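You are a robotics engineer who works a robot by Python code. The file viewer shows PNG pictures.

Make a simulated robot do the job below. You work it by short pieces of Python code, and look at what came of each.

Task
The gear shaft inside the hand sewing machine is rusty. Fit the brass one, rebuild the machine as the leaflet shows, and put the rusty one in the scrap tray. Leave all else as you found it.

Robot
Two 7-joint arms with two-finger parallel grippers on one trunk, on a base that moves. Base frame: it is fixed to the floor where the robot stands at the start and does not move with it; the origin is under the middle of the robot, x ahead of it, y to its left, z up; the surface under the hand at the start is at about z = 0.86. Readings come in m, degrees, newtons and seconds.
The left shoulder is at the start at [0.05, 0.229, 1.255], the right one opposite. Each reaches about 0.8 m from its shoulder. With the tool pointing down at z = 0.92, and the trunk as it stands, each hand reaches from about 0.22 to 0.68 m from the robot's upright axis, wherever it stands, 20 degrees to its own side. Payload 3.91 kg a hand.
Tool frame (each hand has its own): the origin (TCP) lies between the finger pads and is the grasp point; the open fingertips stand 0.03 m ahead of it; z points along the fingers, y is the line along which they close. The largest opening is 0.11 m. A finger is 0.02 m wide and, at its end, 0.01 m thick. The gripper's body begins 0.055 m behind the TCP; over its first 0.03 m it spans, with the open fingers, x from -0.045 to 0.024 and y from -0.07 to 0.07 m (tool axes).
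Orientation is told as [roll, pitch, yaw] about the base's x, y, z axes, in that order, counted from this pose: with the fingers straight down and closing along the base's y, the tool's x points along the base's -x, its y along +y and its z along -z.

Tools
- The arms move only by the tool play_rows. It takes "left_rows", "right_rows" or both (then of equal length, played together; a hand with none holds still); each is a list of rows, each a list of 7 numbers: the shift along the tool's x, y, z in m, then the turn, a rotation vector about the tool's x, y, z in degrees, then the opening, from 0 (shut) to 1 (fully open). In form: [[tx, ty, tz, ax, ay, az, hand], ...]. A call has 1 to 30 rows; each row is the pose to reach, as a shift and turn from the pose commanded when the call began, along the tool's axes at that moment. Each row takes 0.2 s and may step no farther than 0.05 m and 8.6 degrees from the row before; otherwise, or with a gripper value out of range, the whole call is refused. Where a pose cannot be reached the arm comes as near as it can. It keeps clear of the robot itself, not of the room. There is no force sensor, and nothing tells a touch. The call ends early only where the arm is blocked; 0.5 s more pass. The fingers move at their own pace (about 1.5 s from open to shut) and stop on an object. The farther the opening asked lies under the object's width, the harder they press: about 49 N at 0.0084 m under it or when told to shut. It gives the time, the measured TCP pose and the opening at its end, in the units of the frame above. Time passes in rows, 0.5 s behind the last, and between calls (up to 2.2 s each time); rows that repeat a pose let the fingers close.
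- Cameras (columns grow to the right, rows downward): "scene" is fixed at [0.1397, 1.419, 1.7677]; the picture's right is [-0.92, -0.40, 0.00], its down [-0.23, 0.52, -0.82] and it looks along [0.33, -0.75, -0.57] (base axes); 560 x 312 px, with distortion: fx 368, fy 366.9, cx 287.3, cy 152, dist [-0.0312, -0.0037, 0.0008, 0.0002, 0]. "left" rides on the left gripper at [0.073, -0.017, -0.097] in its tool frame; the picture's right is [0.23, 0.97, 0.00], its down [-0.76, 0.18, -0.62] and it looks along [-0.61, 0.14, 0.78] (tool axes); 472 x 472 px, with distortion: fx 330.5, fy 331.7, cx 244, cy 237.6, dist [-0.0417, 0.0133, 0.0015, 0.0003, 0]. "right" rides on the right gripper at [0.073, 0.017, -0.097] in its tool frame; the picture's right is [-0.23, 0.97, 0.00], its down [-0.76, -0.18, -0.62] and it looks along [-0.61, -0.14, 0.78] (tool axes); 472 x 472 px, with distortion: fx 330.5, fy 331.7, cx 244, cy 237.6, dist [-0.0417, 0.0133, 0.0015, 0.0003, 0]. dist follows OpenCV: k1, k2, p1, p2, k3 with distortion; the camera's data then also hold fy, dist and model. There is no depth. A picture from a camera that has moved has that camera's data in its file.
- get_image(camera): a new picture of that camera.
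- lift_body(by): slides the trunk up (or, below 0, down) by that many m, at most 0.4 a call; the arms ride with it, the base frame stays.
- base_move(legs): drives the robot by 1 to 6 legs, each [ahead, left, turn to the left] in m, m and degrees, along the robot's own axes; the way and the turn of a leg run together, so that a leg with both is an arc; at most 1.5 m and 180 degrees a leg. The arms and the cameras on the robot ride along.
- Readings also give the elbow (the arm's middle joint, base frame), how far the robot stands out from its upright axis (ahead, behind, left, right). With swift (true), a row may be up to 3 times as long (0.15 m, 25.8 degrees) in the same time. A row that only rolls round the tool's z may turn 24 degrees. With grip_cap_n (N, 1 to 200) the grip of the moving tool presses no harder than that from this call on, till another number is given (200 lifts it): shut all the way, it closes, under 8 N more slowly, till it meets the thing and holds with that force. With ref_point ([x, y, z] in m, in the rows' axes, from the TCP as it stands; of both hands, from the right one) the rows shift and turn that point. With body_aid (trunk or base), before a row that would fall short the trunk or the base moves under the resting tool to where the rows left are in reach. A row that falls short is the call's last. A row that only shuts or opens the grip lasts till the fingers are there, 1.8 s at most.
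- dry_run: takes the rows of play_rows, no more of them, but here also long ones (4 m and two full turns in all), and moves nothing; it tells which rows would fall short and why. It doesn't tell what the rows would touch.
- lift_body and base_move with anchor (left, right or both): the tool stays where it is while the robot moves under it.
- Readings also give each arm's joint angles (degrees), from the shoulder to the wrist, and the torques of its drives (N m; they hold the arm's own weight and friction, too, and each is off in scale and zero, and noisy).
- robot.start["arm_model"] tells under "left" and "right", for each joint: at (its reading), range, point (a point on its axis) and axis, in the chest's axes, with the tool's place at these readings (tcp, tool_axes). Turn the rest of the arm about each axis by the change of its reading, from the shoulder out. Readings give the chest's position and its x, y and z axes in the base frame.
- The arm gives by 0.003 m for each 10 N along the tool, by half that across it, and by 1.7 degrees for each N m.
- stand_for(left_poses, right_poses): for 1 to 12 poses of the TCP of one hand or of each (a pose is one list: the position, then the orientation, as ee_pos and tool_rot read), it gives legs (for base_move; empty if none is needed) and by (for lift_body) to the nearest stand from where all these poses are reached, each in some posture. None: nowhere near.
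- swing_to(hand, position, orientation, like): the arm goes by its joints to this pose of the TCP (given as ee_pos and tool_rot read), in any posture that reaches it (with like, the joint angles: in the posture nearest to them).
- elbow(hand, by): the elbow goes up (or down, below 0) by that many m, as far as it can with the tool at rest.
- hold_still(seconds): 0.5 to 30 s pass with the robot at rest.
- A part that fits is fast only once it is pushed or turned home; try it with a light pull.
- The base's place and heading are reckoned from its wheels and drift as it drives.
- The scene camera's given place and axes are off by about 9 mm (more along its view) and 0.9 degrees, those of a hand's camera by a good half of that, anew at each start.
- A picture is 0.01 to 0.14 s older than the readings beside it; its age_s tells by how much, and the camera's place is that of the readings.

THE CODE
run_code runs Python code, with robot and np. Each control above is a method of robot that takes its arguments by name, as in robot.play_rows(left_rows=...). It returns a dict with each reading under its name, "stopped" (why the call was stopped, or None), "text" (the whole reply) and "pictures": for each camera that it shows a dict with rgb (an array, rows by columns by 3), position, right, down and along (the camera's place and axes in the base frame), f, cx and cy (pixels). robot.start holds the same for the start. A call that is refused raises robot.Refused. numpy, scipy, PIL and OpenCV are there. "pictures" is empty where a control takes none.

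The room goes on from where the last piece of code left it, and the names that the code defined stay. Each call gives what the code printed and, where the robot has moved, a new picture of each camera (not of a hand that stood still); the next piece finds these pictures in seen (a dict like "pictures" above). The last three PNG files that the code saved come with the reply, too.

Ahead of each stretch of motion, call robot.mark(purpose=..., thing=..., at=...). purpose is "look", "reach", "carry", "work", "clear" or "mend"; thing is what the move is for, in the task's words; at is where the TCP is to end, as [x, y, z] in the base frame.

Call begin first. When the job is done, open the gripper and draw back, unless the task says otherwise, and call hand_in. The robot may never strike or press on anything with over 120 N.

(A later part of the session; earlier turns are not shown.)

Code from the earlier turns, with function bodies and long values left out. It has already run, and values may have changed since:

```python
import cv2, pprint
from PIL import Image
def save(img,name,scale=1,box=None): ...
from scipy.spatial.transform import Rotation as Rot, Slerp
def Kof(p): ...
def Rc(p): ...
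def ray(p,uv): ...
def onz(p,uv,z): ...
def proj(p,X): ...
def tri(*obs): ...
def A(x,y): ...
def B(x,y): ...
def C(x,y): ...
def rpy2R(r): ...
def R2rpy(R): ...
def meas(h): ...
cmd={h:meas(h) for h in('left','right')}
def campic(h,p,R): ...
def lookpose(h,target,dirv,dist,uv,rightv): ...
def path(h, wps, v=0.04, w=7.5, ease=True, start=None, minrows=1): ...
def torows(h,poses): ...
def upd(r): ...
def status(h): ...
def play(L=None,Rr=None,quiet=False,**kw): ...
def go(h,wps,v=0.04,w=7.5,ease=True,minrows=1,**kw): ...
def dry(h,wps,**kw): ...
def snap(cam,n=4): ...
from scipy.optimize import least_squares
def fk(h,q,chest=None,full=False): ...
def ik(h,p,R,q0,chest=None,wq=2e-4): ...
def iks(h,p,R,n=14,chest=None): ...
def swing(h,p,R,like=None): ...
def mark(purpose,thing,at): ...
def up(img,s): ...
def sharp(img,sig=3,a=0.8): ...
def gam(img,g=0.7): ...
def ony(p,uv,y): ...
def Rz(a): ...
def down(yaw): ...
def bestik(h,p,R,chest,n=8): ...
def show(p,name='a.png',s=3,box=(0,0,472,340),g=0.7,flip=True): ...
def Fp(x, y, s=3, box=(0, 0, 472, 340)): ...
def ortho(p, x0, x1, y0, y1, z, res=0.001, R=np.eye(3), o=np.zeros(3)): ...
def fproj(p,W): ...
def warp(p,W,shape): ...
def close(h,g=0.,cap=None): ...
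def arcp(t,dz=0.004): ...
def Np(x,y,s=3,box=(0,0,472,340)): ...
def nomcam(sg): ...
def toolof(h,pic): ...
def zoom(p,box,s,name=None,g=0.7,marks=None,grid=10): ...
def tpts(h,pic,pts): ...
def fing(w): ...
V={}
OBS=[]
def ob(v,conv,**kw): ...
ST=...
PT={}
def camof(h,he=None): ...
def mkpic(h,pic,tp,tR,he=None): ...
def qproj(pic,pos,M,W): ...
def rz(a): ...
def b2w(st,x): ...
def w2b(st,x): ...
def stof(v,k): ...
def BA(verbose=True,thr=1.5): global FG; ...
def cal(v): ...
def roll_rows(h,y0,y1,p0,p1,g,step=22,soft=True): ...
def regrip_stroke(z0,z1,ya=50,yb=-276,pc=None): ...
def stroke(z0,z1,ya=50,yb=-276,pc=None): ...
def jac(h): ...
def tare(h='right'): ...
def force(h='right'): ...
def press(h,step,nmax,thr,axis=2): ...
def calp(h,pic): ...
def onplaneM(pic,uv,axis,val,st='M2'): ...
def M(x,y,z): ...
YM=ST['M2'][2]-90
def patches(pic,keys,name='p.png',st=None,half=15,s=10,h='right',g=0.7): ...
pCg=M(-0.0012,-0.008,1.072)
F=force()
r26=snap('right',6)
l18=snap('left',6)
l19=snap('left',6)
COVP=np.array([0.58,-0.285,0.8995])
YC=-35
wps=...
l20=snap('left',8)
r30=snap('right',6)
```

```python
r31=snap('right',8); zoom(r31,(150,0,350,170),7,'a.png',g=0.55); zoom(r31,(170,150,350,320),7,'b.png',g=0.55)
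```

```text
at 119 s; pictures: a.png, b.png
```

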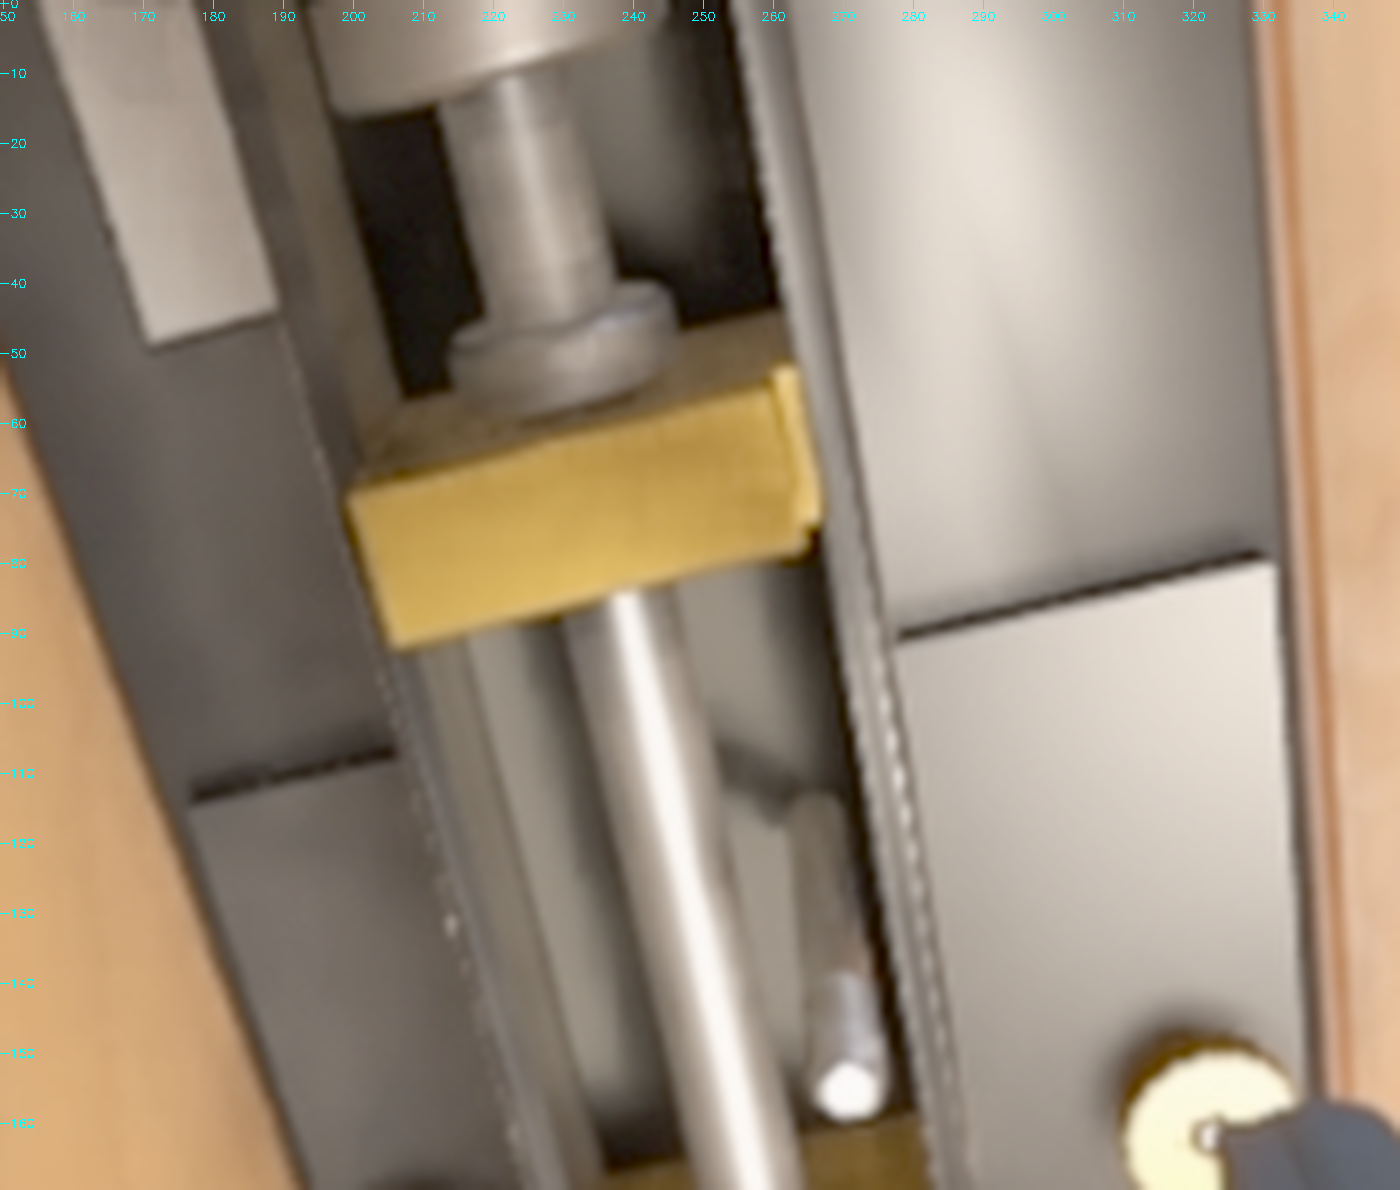

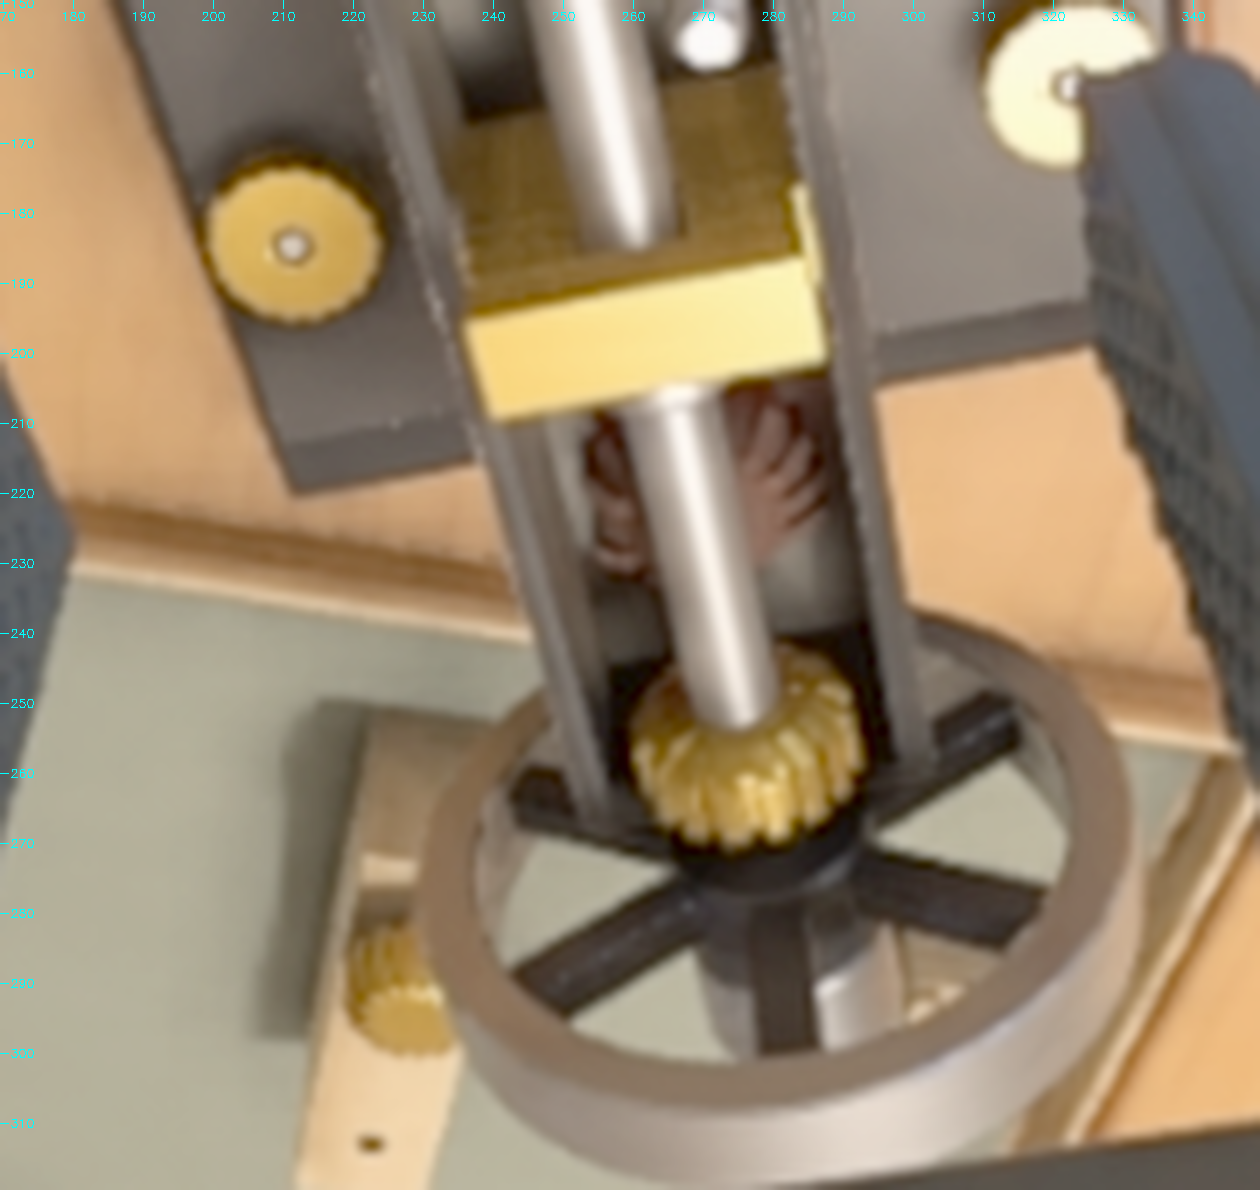

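```python
V['r31']=('right',r31,'M2','T2'); V['l20']=('left',l20,'M2','T2'); V['r30']=('right',r30,'M2','T2')
ob('r31',None,m_nut=(270.7,155.2),m_fnut=(211.2,184.6),m_bnut=(322.6,161.8),m_ftNB=(331.6,79.7),m_ftNF=(176.3,114.8),m_bedWF=(211.5,220.3),m_plWF=(170.5,49.5),
   m_c1NF=(199.2,70.0),m_c1NB=(259.5,54.8),m_c1WB=(264.5,78.0),m_c1WF=(205.5,92.3),m_c2NF=(236,195.6),m_c2NB=(284.2,185.8),m_c2WB=(287.5,200.5),m_c2WF=(239.8,209.6))
ob('l20',None,m_nut=(301.9,76.2),m_c1NF=(276.9,114),m_c1WF=(286.7,111.0),m_c1NB=(259.3,103.0),m_c1WB=(268.5,101.5),m_c2NF=(341,101),m_c2WF=(349.8,98.3),m_c2NB=(321.8,92),m_c2WB=(330,90.3))
patches(l20,['m_bedNB','m_bedNF','m_bedWF','m_plNB','m_plNF','m_plWF','m_plWB','m_ftNF'],h='left')
BA()
for k in PT:
    if k.startswith('m_c'): print(k,PT[k])
```

```text
{'m_bedNB': array([163.7, 212.1]), 'm_bedNF': array([216.1, 299.4]), 'm_bedWF': array([415.8, 214.5]), 'm_plNB': array([188.9, 232.1]), 'm_plNF': array([220.1, 279.7]), 'm_plWF': array([288.5, 252.1]), 'm_plWB': array([250.5, 211.5]), 'm_ftNF': array([336.3, 239.8])}
cost 83.31869531309476 n 120
right [ 1.4086 -0.3911  3.329 ] [ 0.3494 -0.1005 -0.1995] sd [0.406  0.2525 0.748 ]
left [0.9313 1.2851 2.6717] [-0.0863  0.3179 -0.0365] sd [0.4923 0.3821 0.8342]
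fg [0.0096 0.0304 0.0007]
   right fing [-0.5097 -2.8166]
m_cap [-0.0014 -0.0752  1.1139]
m_c1NB [0.014  0.0472 1.0517]
m_c1NF [-0.0189  0.0474  1.052 ]
m_c1WB [0.0145 0.0355 1.0513]
m_c1WF [-0.0187  0.0359  1.0529]
m_c2NB [ 0.0145 -0.0334  1.0513]
m_c2NF [-0.0183 -0.0328  1.0522]
m_c2WB [ 0.0149 -0.0452  1.0514]
m_c2WF [-0.0184 -0.044   1.0532]
at 119 s; pictures: p.png
```

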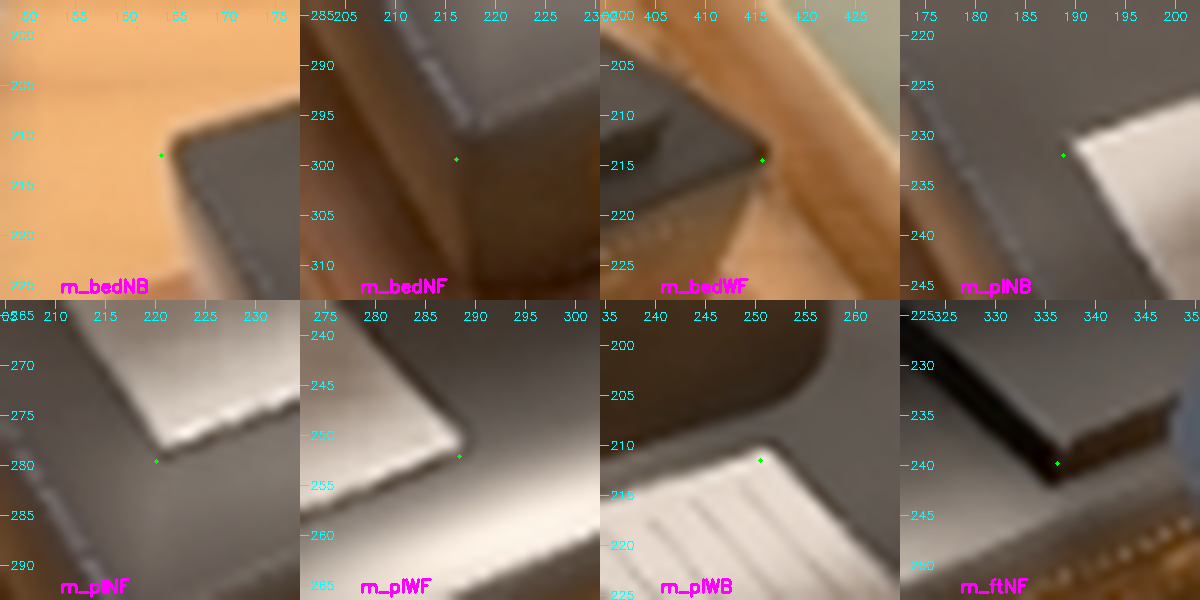

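```python
ob('l20',None,m_bedNB=(164.2,210.6),m_bedNF=(217.6,297),m_bedWF=(416.6,213.5),m_plNB=(189.6,230.6),m_plNF=(221,278.6),m_plWF=(289,250.6),m_plWB=(251.2,209.8),m_ftNF=(336.5,238))
BA(False)
c31=cal('r31');c20=cal('l20')
print('saddle',onplaneM(c31,(263.5,51.8),1,0.0473),onplaneM(c31,(284.3,175.5),1,-0.033),onplaneM(c31,(267.2,179.5+3),1,-0.033),onplaneM(c31,(252.3,185.3),1,-0.033),onplaneM(c31,(267.2,183),1,-0.033))
print('floor',onplaneM(c31,(236,167),1,-0.033))
for uv in [(272,121),(277,127.5)]: print(onplaneM(c20,uv,1,0.0473))
print('wall',onplaneM(c20,(300,123.5),0,-0.0243))
print('shaft',[onplaneM(c20,uv,0,-0.002) for uv in [(300,109.7),(300,119)]])
Image.fromarray(np.hstack([zoom(l20,(250,95,300,135),15,g=0.5),zoom(l20,(310,82,360,122),15,g=0.5)])).save('a.png')
for k in PT:
    if k.startswith('m_c'): print(k,PT[k])
print(w2b(ST['M2'],c31['tool'][0]),w2b(ST['M2'],cmd['right'][0]))
```

```text
saddle [0.0164 0.0473 1.0455] [ 0.0159 -0.033   1.0377] [ 0.0035 -0.033   1.0427] [-0.007  -0.033   1.0425] [ 0.0035 -0.033   1.0434]
floor [-0.0197 -0.033   1.0092]
[-0.0112  0.0473  1.0418]
[-0.0205  0.0473  1.0388]
wall [-0.0243  0.0228  1.0397]
shaft [array([-0.002 ,  0.007 ,  1.0433]), array([-0.002 ,  0.0054,  1.0331])]
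m_cap [-0.0015 -0.0752  1.114 ]
m_c1NB [0.0141 0.0473 1.0513]
m_c1NF [-0.019   0.0475  1.0515]
m_c1WB [0.0145 0.0355 1.0509]
m_c1WF [-0.0188  0.036   1.0525]
m_c2NB [ 0.0145 -0.0335  1.0508]
m_c2NF [-0.0184 -0.033   1.0517]
m_c2WB [ 0.015  -0.0454  1.0509]
m_c2WF [-0.0185 -0.0442  1.0527]
[-0.002   0.0059  1.1508] [-0.002   0.0052  1.15  ]
at 119 s; pictures: a.png
```

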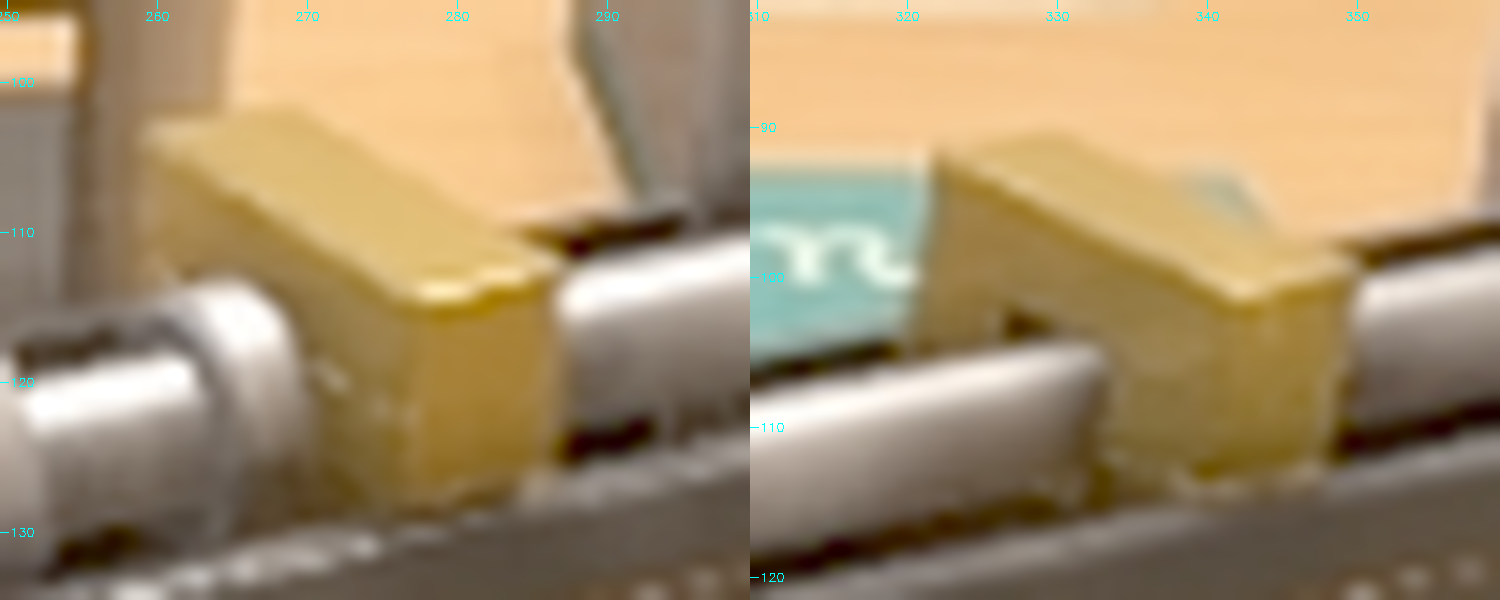

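```python
pK1=M(-0.0022,0.0410,1.071)
mark('reach','bearing cap',pK1)
go('right',[(pK1+[0,0,0.03],down(YM),0.45,0.025),(pK1,None,0.42,0.014)])
r32a=snap('right',4)
close('right',0); tare()
r32=snap('right',6); l21=snap('left',6)
Image.fromarray(np.hstack([zoom(r32,(180,130,320,260),6,g=0.55),zoom(l21,(220,30,350,160),6)])).save('a.png')
```

```text
right pos [0.6398 0.2318 1.069 ] rot [0.0, 0.1, -67.0] w 0.0467 err mm [-1.3  0.2 -2. ] deg [ 0.09  0.04 -0.01] 
  q [78.2, 36.5, -73.0, 74.5, -101.9, 96.9, -42.7] tq [15.51, 0.15, 5.48, 1.44, -0.05, -0.07, 0.13] t 120.6
right pos [0.6405 0.2333 1.0694] rot [0.1, 0.1, -67.0] w 0.033 err mm [-0.6  1.7 -1.6] deg [ 0.13 -0.05 -0.01] 
  q [78.2, 36.5, -73.0, 74.4, -102.0, 96.8, -42.7] tq [15.47, 0.7, 5.24, 1.84, 0.35, 0.23, 0.12] t 121.4
at 121 s; pictures: scene, right, a.png
```

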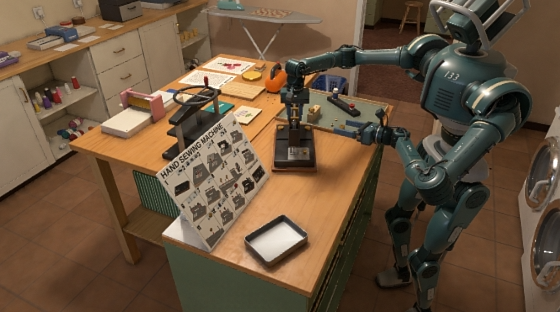

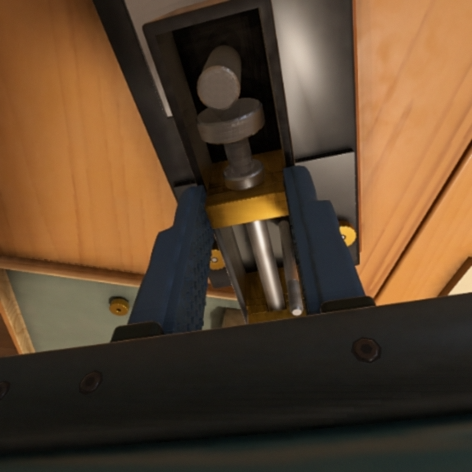

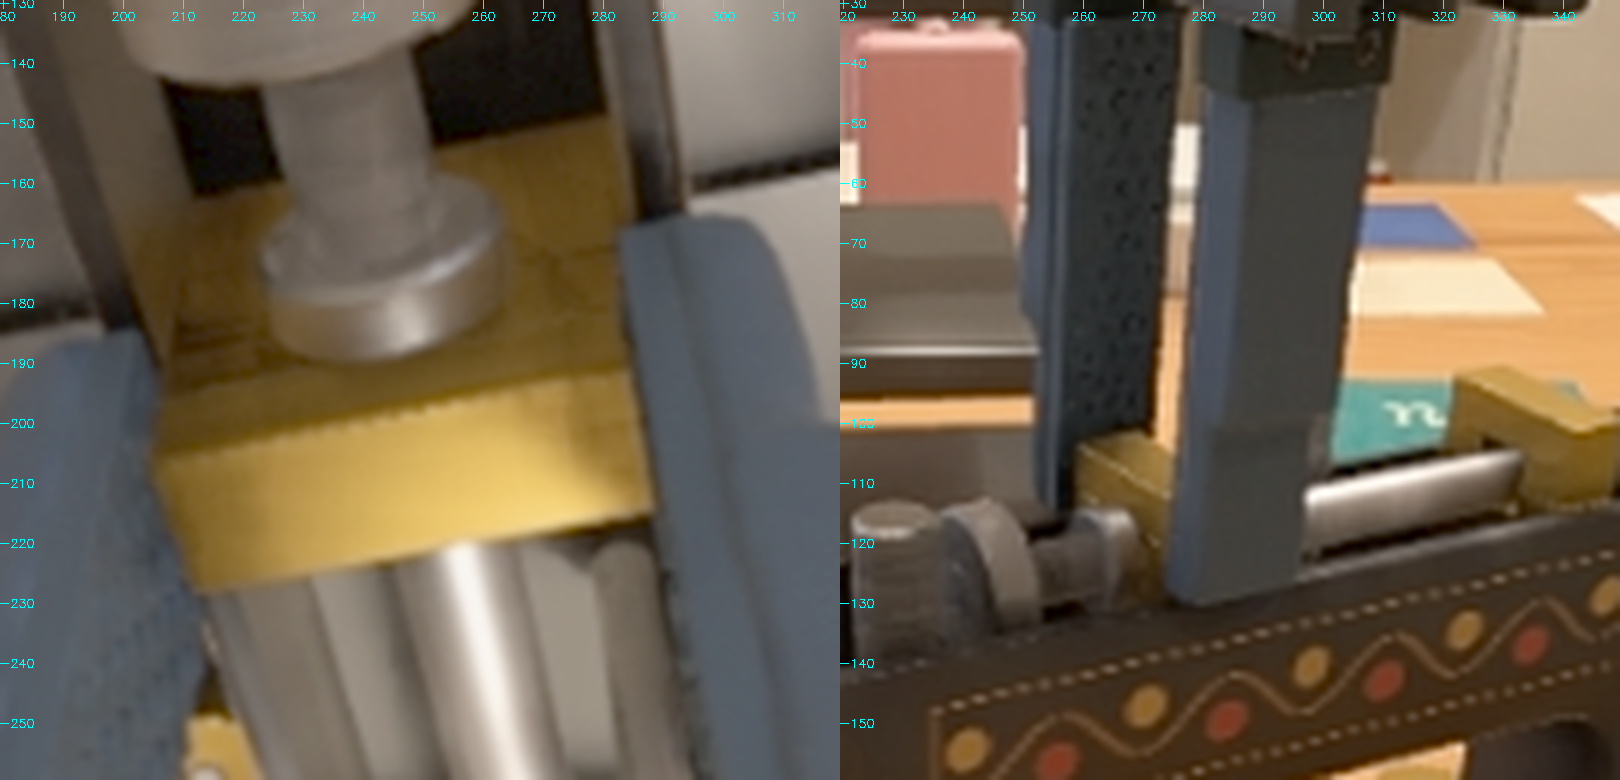

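```python
mark('carry','bearing cap',pK1+[0,0,0.025])
go('right',[(pK1+[0,0,0.002],None,0,0.002),(pK1+[0,0,0.006],None,0,0.004)],ease=False); F=force();print(F)
r33=snap('right',6); l22=snap('left',6)
Image.fromarray(np.hstack([zoom(r33,(180,130,320,260),6,g=0.55),zoom(l22,(220,30,350,160),6)])).save('a.png')
if F[0][2]<8:
    go('right',[(pK1+[0,0,0.024],None,0,0.009)],ease=False); print(force())
    r34=snap('right',6); l23=snap('left',6)
    Image.fromarray(np.hstack([zoom(r34,(180,110,320,240),6,g=0.55),zoom(l23,(220,30,350,160),6)])).save('b.png')
```

```text
right pos [0.6407 0.2311 1.0763] rot [0.0, 0.1, -67.0] w 0.033 err mm [-0.4 -0.5 -0.7] deg [ 0.09  0.04 -0.01] 
  q [78.8, 36.5, -72.8, 74.3, -101.6, 97.6, -42.8] tq [16.28, 0.07, 5.43, 1.29, 0.05, 0.02, 0.12] t 122.2
(array([2. , 1.5, 0.5]), array([-0.16,  0.02, -0.  ]))
right pos [0.6391 0.2315 1.0931] rot [0.0, 0.1, -67.0] w 0.033 err mm [-2.  -0.1 -1.9] deg [ 0.09  0.04 -0.01] 
  q [80.4, 36.4, -72.2, 74.7, -100.8, 99.5, -42.3] tq [16.61, 0.32, 5.34, 1.46, 0.04, 0.06, 0.17] t 123.0
(array([1.6, 1.2, 1. ]), array([-0.16, -0.04, -0.05]))
at 123 s; pictures: scene, right, a.png, b.png
```

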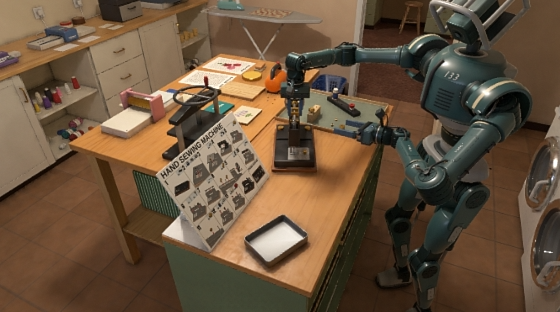

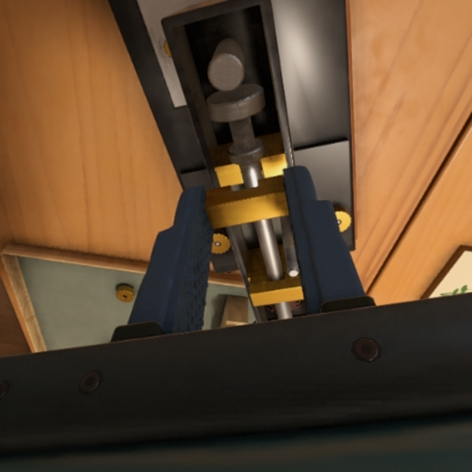

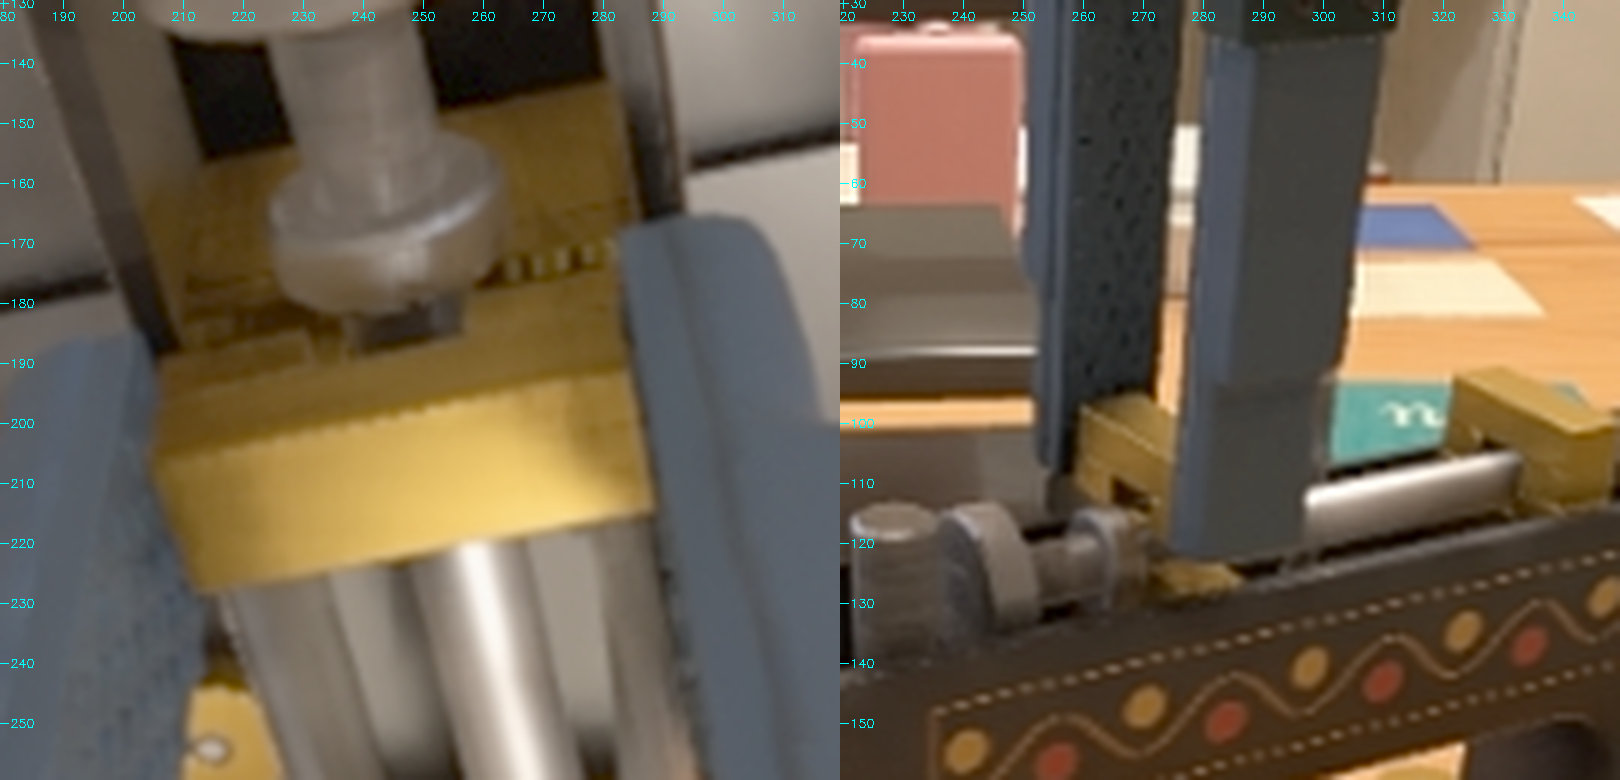

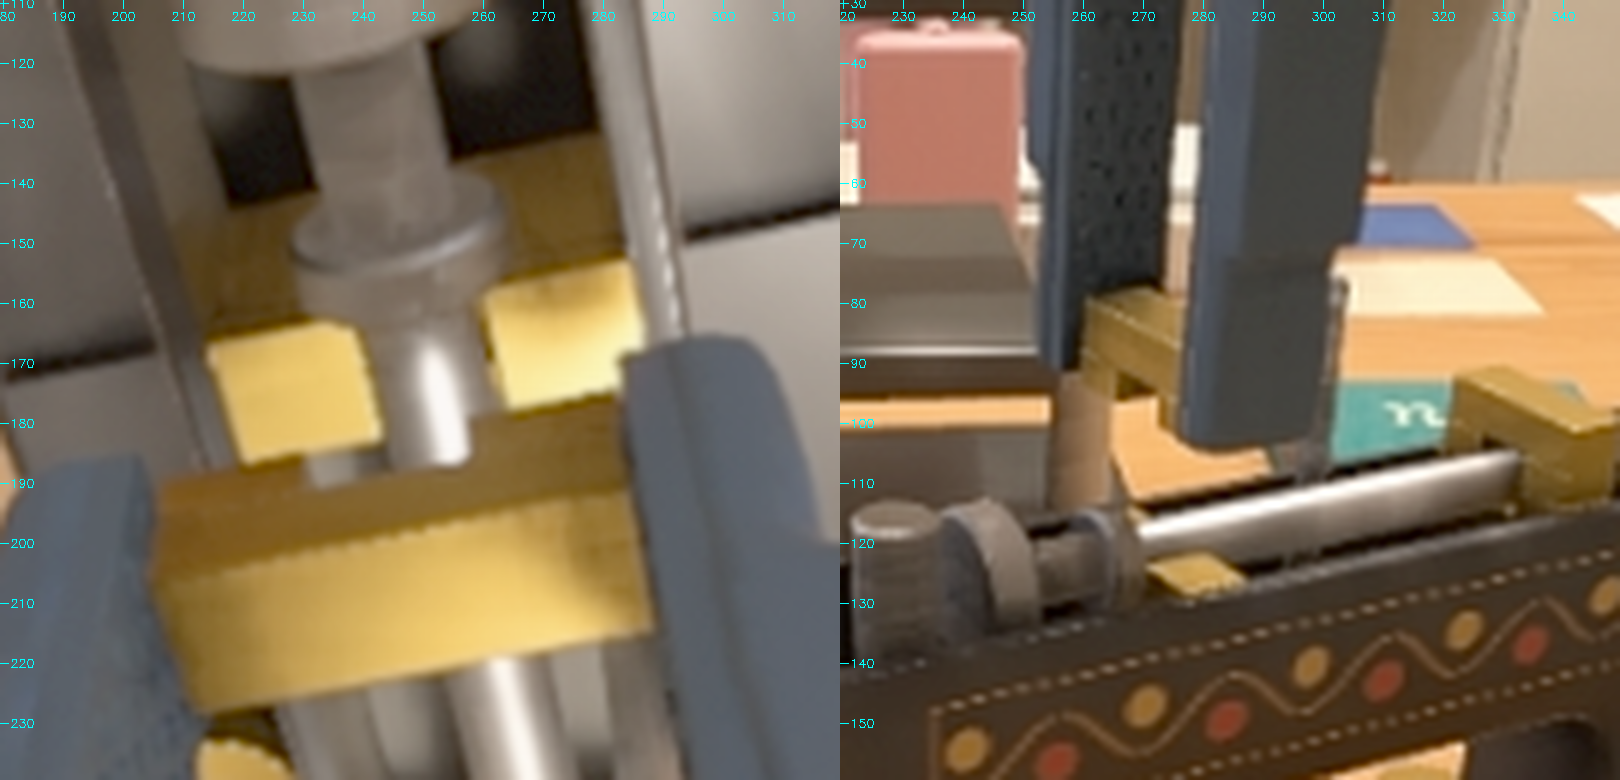

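```python
K1P=np.array([0.505,-0.14,0.8968]); K2P=np.array([0.59,-0.195,0.8968]); YK=-55
mark('carry','bearing cap',K1P)
go('right',[(pK1+[0,0,0.042],None,0,0.02),(M(-0.07,0.02,1.125),down(-64),0),((0.54,0.0,1.05),down(YK),0),(K1P+[0,0,0.04],down(YK),0),(K1P+[0,0,0.009],down(YK),0,0.02)]); tare()
go('right',[(K1P+[0,0,0.002],None,0,0.004),(K1P-[0,0,0.0007],None,0,0.003)],ease=False);print(force())
r35=snap('right',6); zoom(r35,(170,130,330,260),6,'a.png',g=0.55)
```

```text
right pos [ 0.5031 -0.139   0.9054] rot [0.0, 0.2, -55.2] w 0.033 err mm [-1.9  1.  -0.4] deg [ 0.16  0.11 -0.2 ] 
  q [45.4, 99.8, -89.3, 117.0, -105.6, 48.4, -67.1] tq [3.62, 7.3, 3.72, 1.15, 0.12, -0.09, 0.07] t 126.6
right pos [ 0.5046 -0.1394  0.8957] rot [0.0, 0.2, -55.3] w 0.033 err mm [-0.4  0.6 -0.4] deg [ 0.16  0.11 -0.3 ] 
  q [44.6, 98.4, -89.9, 115.8, -106.6, 47.2, -66.4] tq [3.82, 8.05, 3.74, 1.68, -0.06, -0.12, 0.18] t 127.5
(array([-0.8, -0.1,  1.4]), array([-0.06, -0.28, -0.08]))
at 127 s; pictures: scene, right, a.png
```

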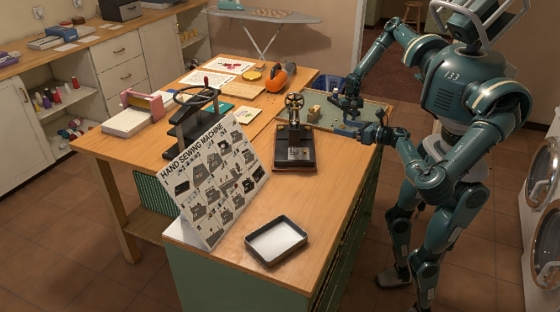

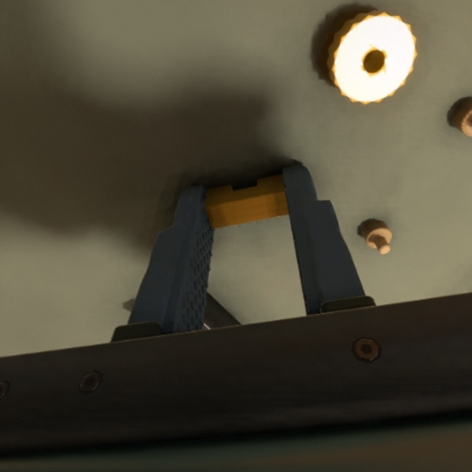

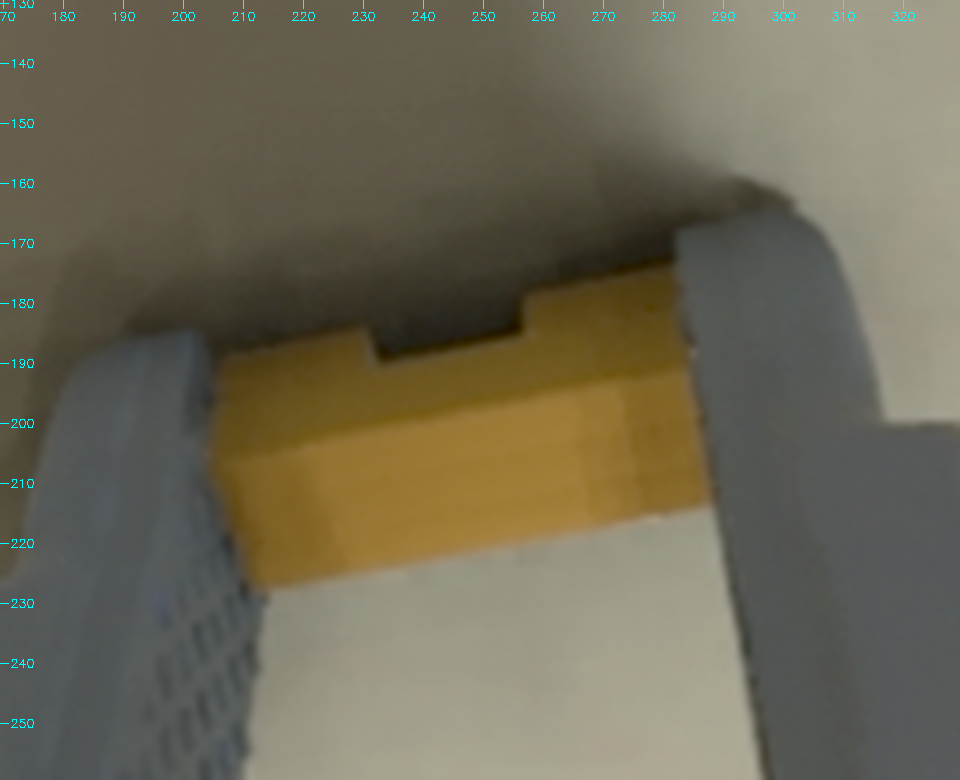

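```python
K1P=cmd['right'][0].copy()
mark('clear','bearing cap',K1P+[0,0,0.05])
play(Rr=[(K1P,down(YK),0.34),(K1P,down(YK),0.40),(K1P,down(YK),0.42)],quiet=True)
r36=snap('right',6); zoom(r36,(170,130,330,260),6,'a.png',g=0.55)
pK2=M(-0.0018,-0.0393,1.071)
mark('reach','bearing cap',pK2)
go('right',[(K1P+[0,0,0.045],down(YK),0.42,0.025),((0.56,0.0,1.09),down(-60),0.43),(M(-0.05,-0.04,1.125),down(YM),0.43),(pK2+[0,0,0.035],down(YM),0.43,0.025)])
r37=snap('right',6); l24=snap('left',6)
Image.fromarray(np.hstack([zoom(r37,(180,100,320,260),5,g=0.55),zoom(l24,(200,0,430,160),5)])).save('b.png')
c=calp('right',r37); print(proj(c,[M(*PT[k]) for k in('m_c2NF','m_c2NB','m_c2WB','m_c2WF','m_nut')]))
```

```text
right pos [0.6737 0.1586 1.1059] rot [-0.1, 0.1, -66.8] w 0.0472 err mm [ 0.8  0.8 -0.1] deg [0.05 0.13 0.19] 
  q [79.0, 45.9, -68.0, 76.3, -100.9, 101.7, -50.9] tq [14.44, 0.56, 5.15, 1.25, -0.08, -0.1, 0.06] t 132.3
[[205.7501 165.8009]
 [271.8991 152.2552]
 [276.8056 173.9443]
 [211.7488 186.387 ]
 [248.0455  96.1741]]
at 132 s; pictures: scene, right, a.png, b.png
```

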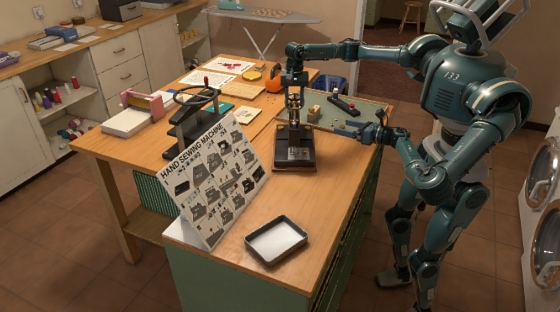

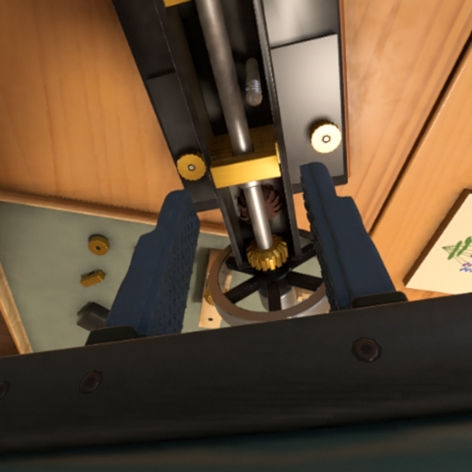

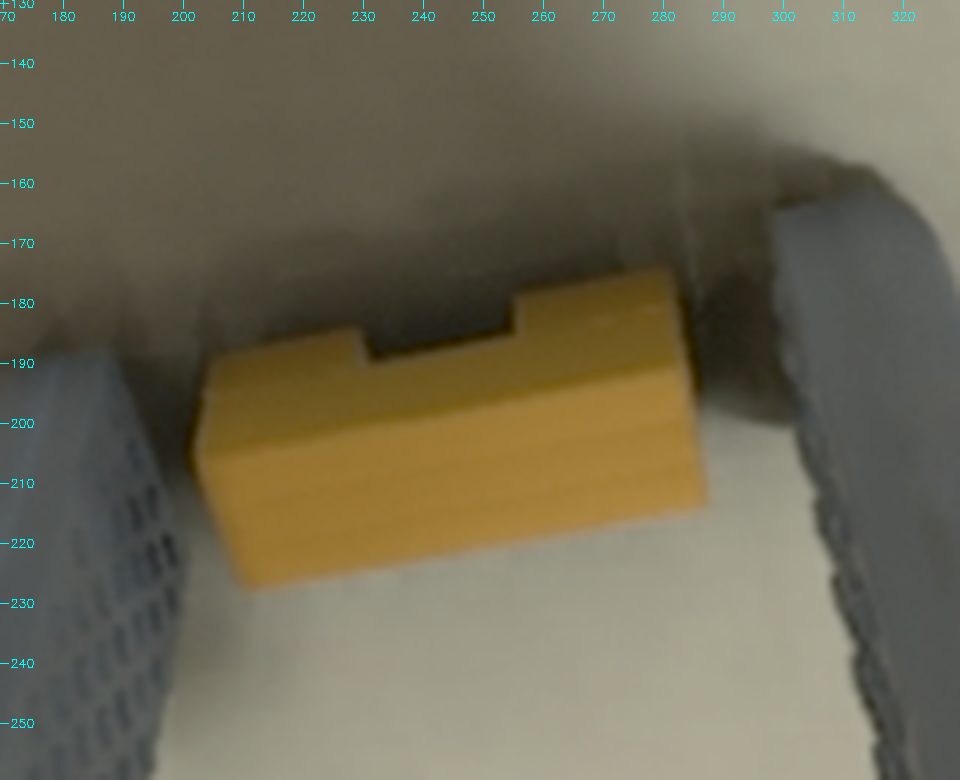

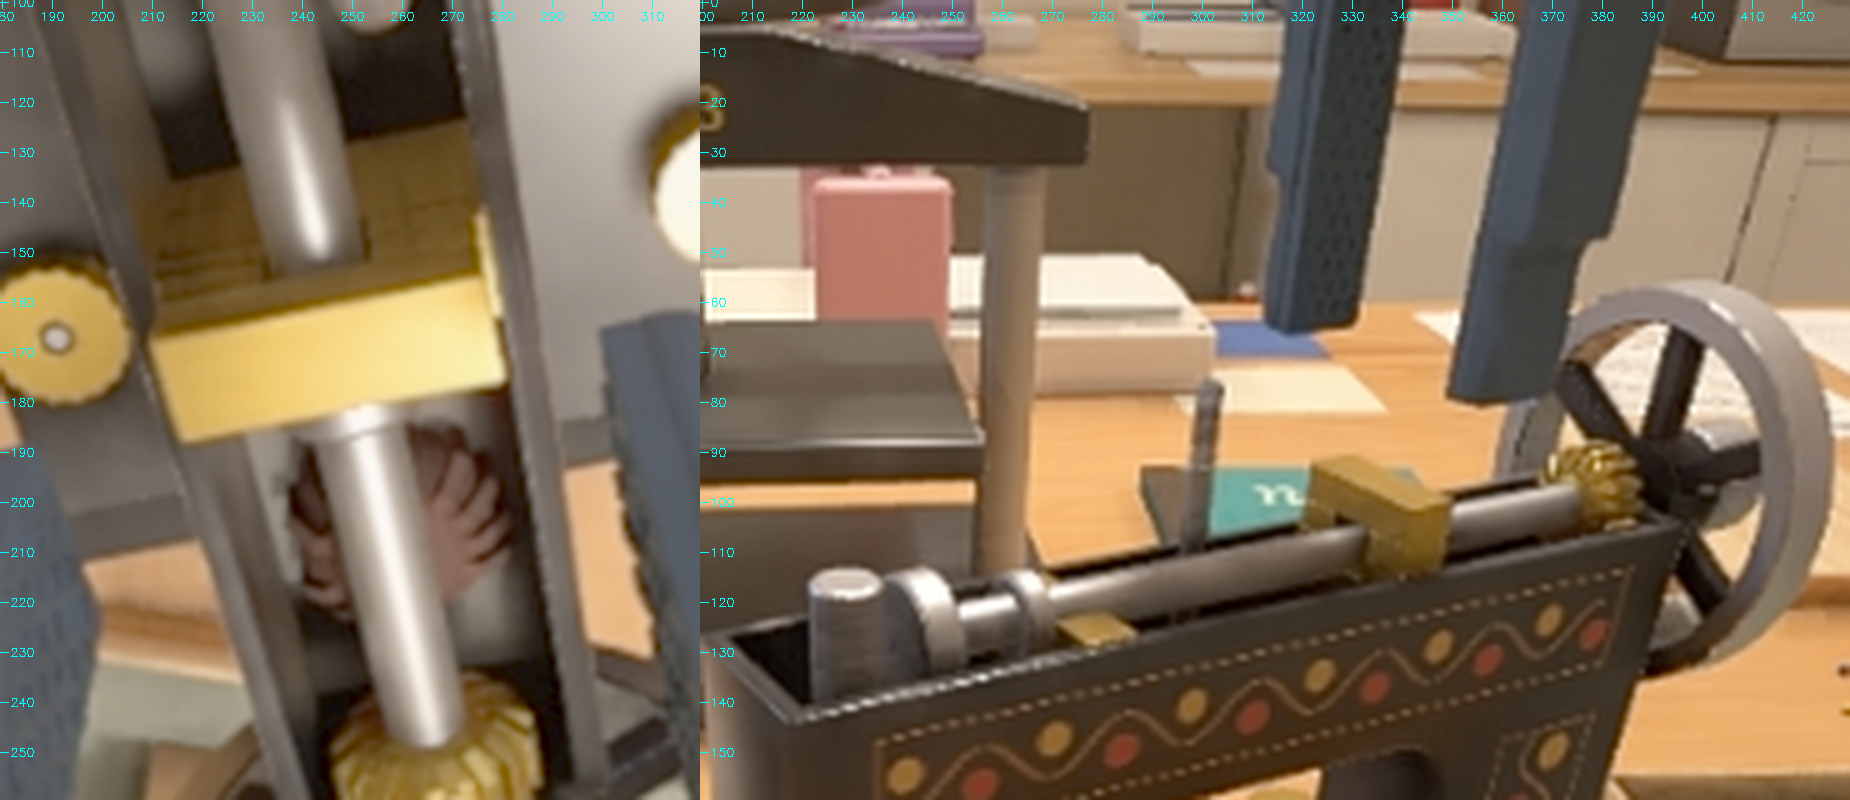

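```python
def shift(a,b,box,maxs=12):
    # pixel shift of the content of box from picture a to picture b
    def pre(p):
        g=cv2.cvtColor(p['rgb'],cv2.COLOR_RGB2GRAY).astype(np.float32); g=np.sqrt(g+8); return cv2.GaussianBlur(g,(0,0),0.7)-cv2.GaussianBlur(g,(0,0),4)
    A_=pre(a)[box[1]:box[3],box[0]:box[2]]; Bp=cv2.copyMakeBorder(pre(b),maxs,maxs,maxs,maxs,cv2.BORDER_CONSTANT)
    m=cv2.matchTemplate(Bp[box[1]:box[3]+2*maxs,box[0]:box[2]+2*maxs],A_,cv2.TM_CCOEFF_NORMED); y,x=np.unravel_index(m.argmax(),m.shape)
    dx=dy=0
    if 0<x<2*maxs: dx=.5*(m[y,x-1]-m[y,x+1])/(m[y,x-1]-2*m[y,x]+m[y,x+1])
    if 0<y<2*maxs: dy=.5*(m[y-1,x]-m[y+1,x])/(m[y-1,x]-2*m[y,x]+m[y+1,x])
    return np.array([x+dx-maxs,y+dy-maxs]),round(float(m.max()),2)
def locate(pic,obs,h='right',sp=0.002,sr=0.002,st='M2'):
    T=toolof(h,pic);cm=camof(h);W=np.array([b2w(ST[st],PT[k] if isinstance(k,str) else k) for k,_ in obs]);U=np.array([u for _,u in obs],float)
    def f(x):
        tR=Rot.from_rotvec(x[3:]).as_matrix()@T[1]
        return np.r_[((qproj(pic,T[0]+x[:3]+tR@cm[0],tR@cm[1],W)-U)/0.5).ravel(),x[:3]/sp,x[3:]/sr]
    s=least_squares(f,np.zeros(6),x_scale=1e-3); print('locate d',s.x[:3]*1e3,np.degrees(s.x[3:]),'res',np.abs(s.fun[:-6]).max()*.5)
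    return mkpic(h,pic,T[0]+s.x[:3],Rot.from_rotvec(s.x[3:]).as_matrix()@T[1])
r37b=snap('right',6); sh,q=shift(r37,r37b,(200,140,290,200)); print(sh,q,r37['position'],r37b['position'])
V['r37']=('right',r37,'M2','T2')
ob('r37',None,m_c2NF=(209.5,167.5),m_c2NB=(276,154.5),m_c2WB=(280.5,175.8),m_c2WF=(216,188.3),m_fnut=(191,167.2))
patches(r37,['m_nut','m_bnut','m_ftNB','m_ftNF'])
c=locate(r37,[(k,u) for v,k,u in OBS if v=='r37']); print(w2b(ST['M2'],c['tool'][0]),w2b(ST['M2'],cmd['right'][0]))
```

```text
[-0.0012  0.001 ] 1.0 [0.6623 0.232  1.2034] [0.6623 0.232  1.2034]
{'m_nut': array([248. ,  96.2]), 'm_bnut': array([324.4, 137.7]), 'm_ftNB': array([333.8,  32.1]), 'm_ftNF': array([143.7,  78.9])}
locate d [-2.0775  0.4762 -0.4055] [ 0.0016 -0.0215  0.0208] res 0.4298909629624461
[-0.0011 -0.0386  1.1059] [-0.0018 -0.0393  1.106 ]
at 132 s; pictures: p.png
```

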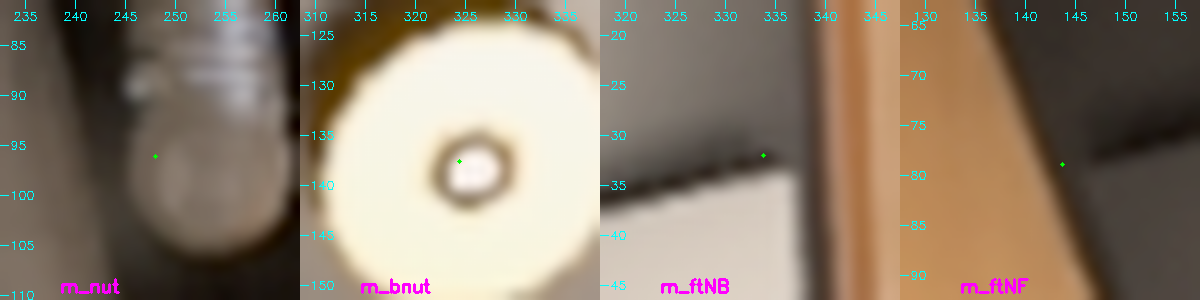

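```python
ob('r37',None,m_nut=(253.5,99),m_bnut=(325.8,138.5),m_ftNB=(336.7,33.6),m_ftNF=(145.6,80.2))
go('right',[(pK2,None,0.42,0.014)])
close('right',0); tare()
r38=snap('right',6); l25=snap('left',6)
mark('carry','bearing cap',pK2+[0,0,0.024])
go('right',[(pK2+[0,0,0.003],None,0,0.003),(pK2+[0,0,0.024],None,0,0.008)],ease=False); print(force())
r39=snap('right',6); l26=snap('left',6)
Image.fromarray(np.hstack([zoom(r38,(180,110,320,260),5,g=0.55),zoom(l25,(200,0,430,150),5)])).save('a.png')
Image.fromarray(np.hstack([zoom(r39,(180,110,320,260),5,g=0.55),zoom(l26,(200,0,430,150),5)])).save('b.png')
```

```text
right pos [0.6741 0.1595 1.0702] rot [0.0, 0.2, -66.8] w 0.0472 err mm [ 1.2  1.7 -0.8] deg [0.18 0.08 0.19] 
  q [75.5, 46.2, -69.0, 76.3, -102.3, 97.5, -51.1] tq [14.33, 0.78, 5.38, 1.46, -0.06, -0.11, 0.08] t 133.6
right pos [0.6737 0.1594 1.0705] rot [0.0, 0.1, -66.8] w 0.033 err mm [ 0.8  1.6 -0.5] deg [0.09 0.04 0.19] 
  q [75.5, 46.2, -69.0, 76.3, -102.2, 97.6, -51.1] tq [14.78, 1.18, 5.55, 0.95, -0.21, -0.22, 0.11] t 134.3
right pos [0.6716 0.1575 1.0949] rot [0.1, 0.1, -66.8] w 0.033 err mm [-1.3 -0.3 -0.1] deg [ 0.13 -0.05  0.19] 
  q [77.8, 46.5, -68.2, 77.3, -101.2, 100.4, -50.5] tq [14.92, 1.13, 5.47, 1.46, 0.09, 0.08, 0.11] t 135.4
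(array([-2.3, -0.7,  0.9]), array([ 0.  , -0.03,  0.  ]))
at 135 s; pictures: scene, right, a.png, b.png
```

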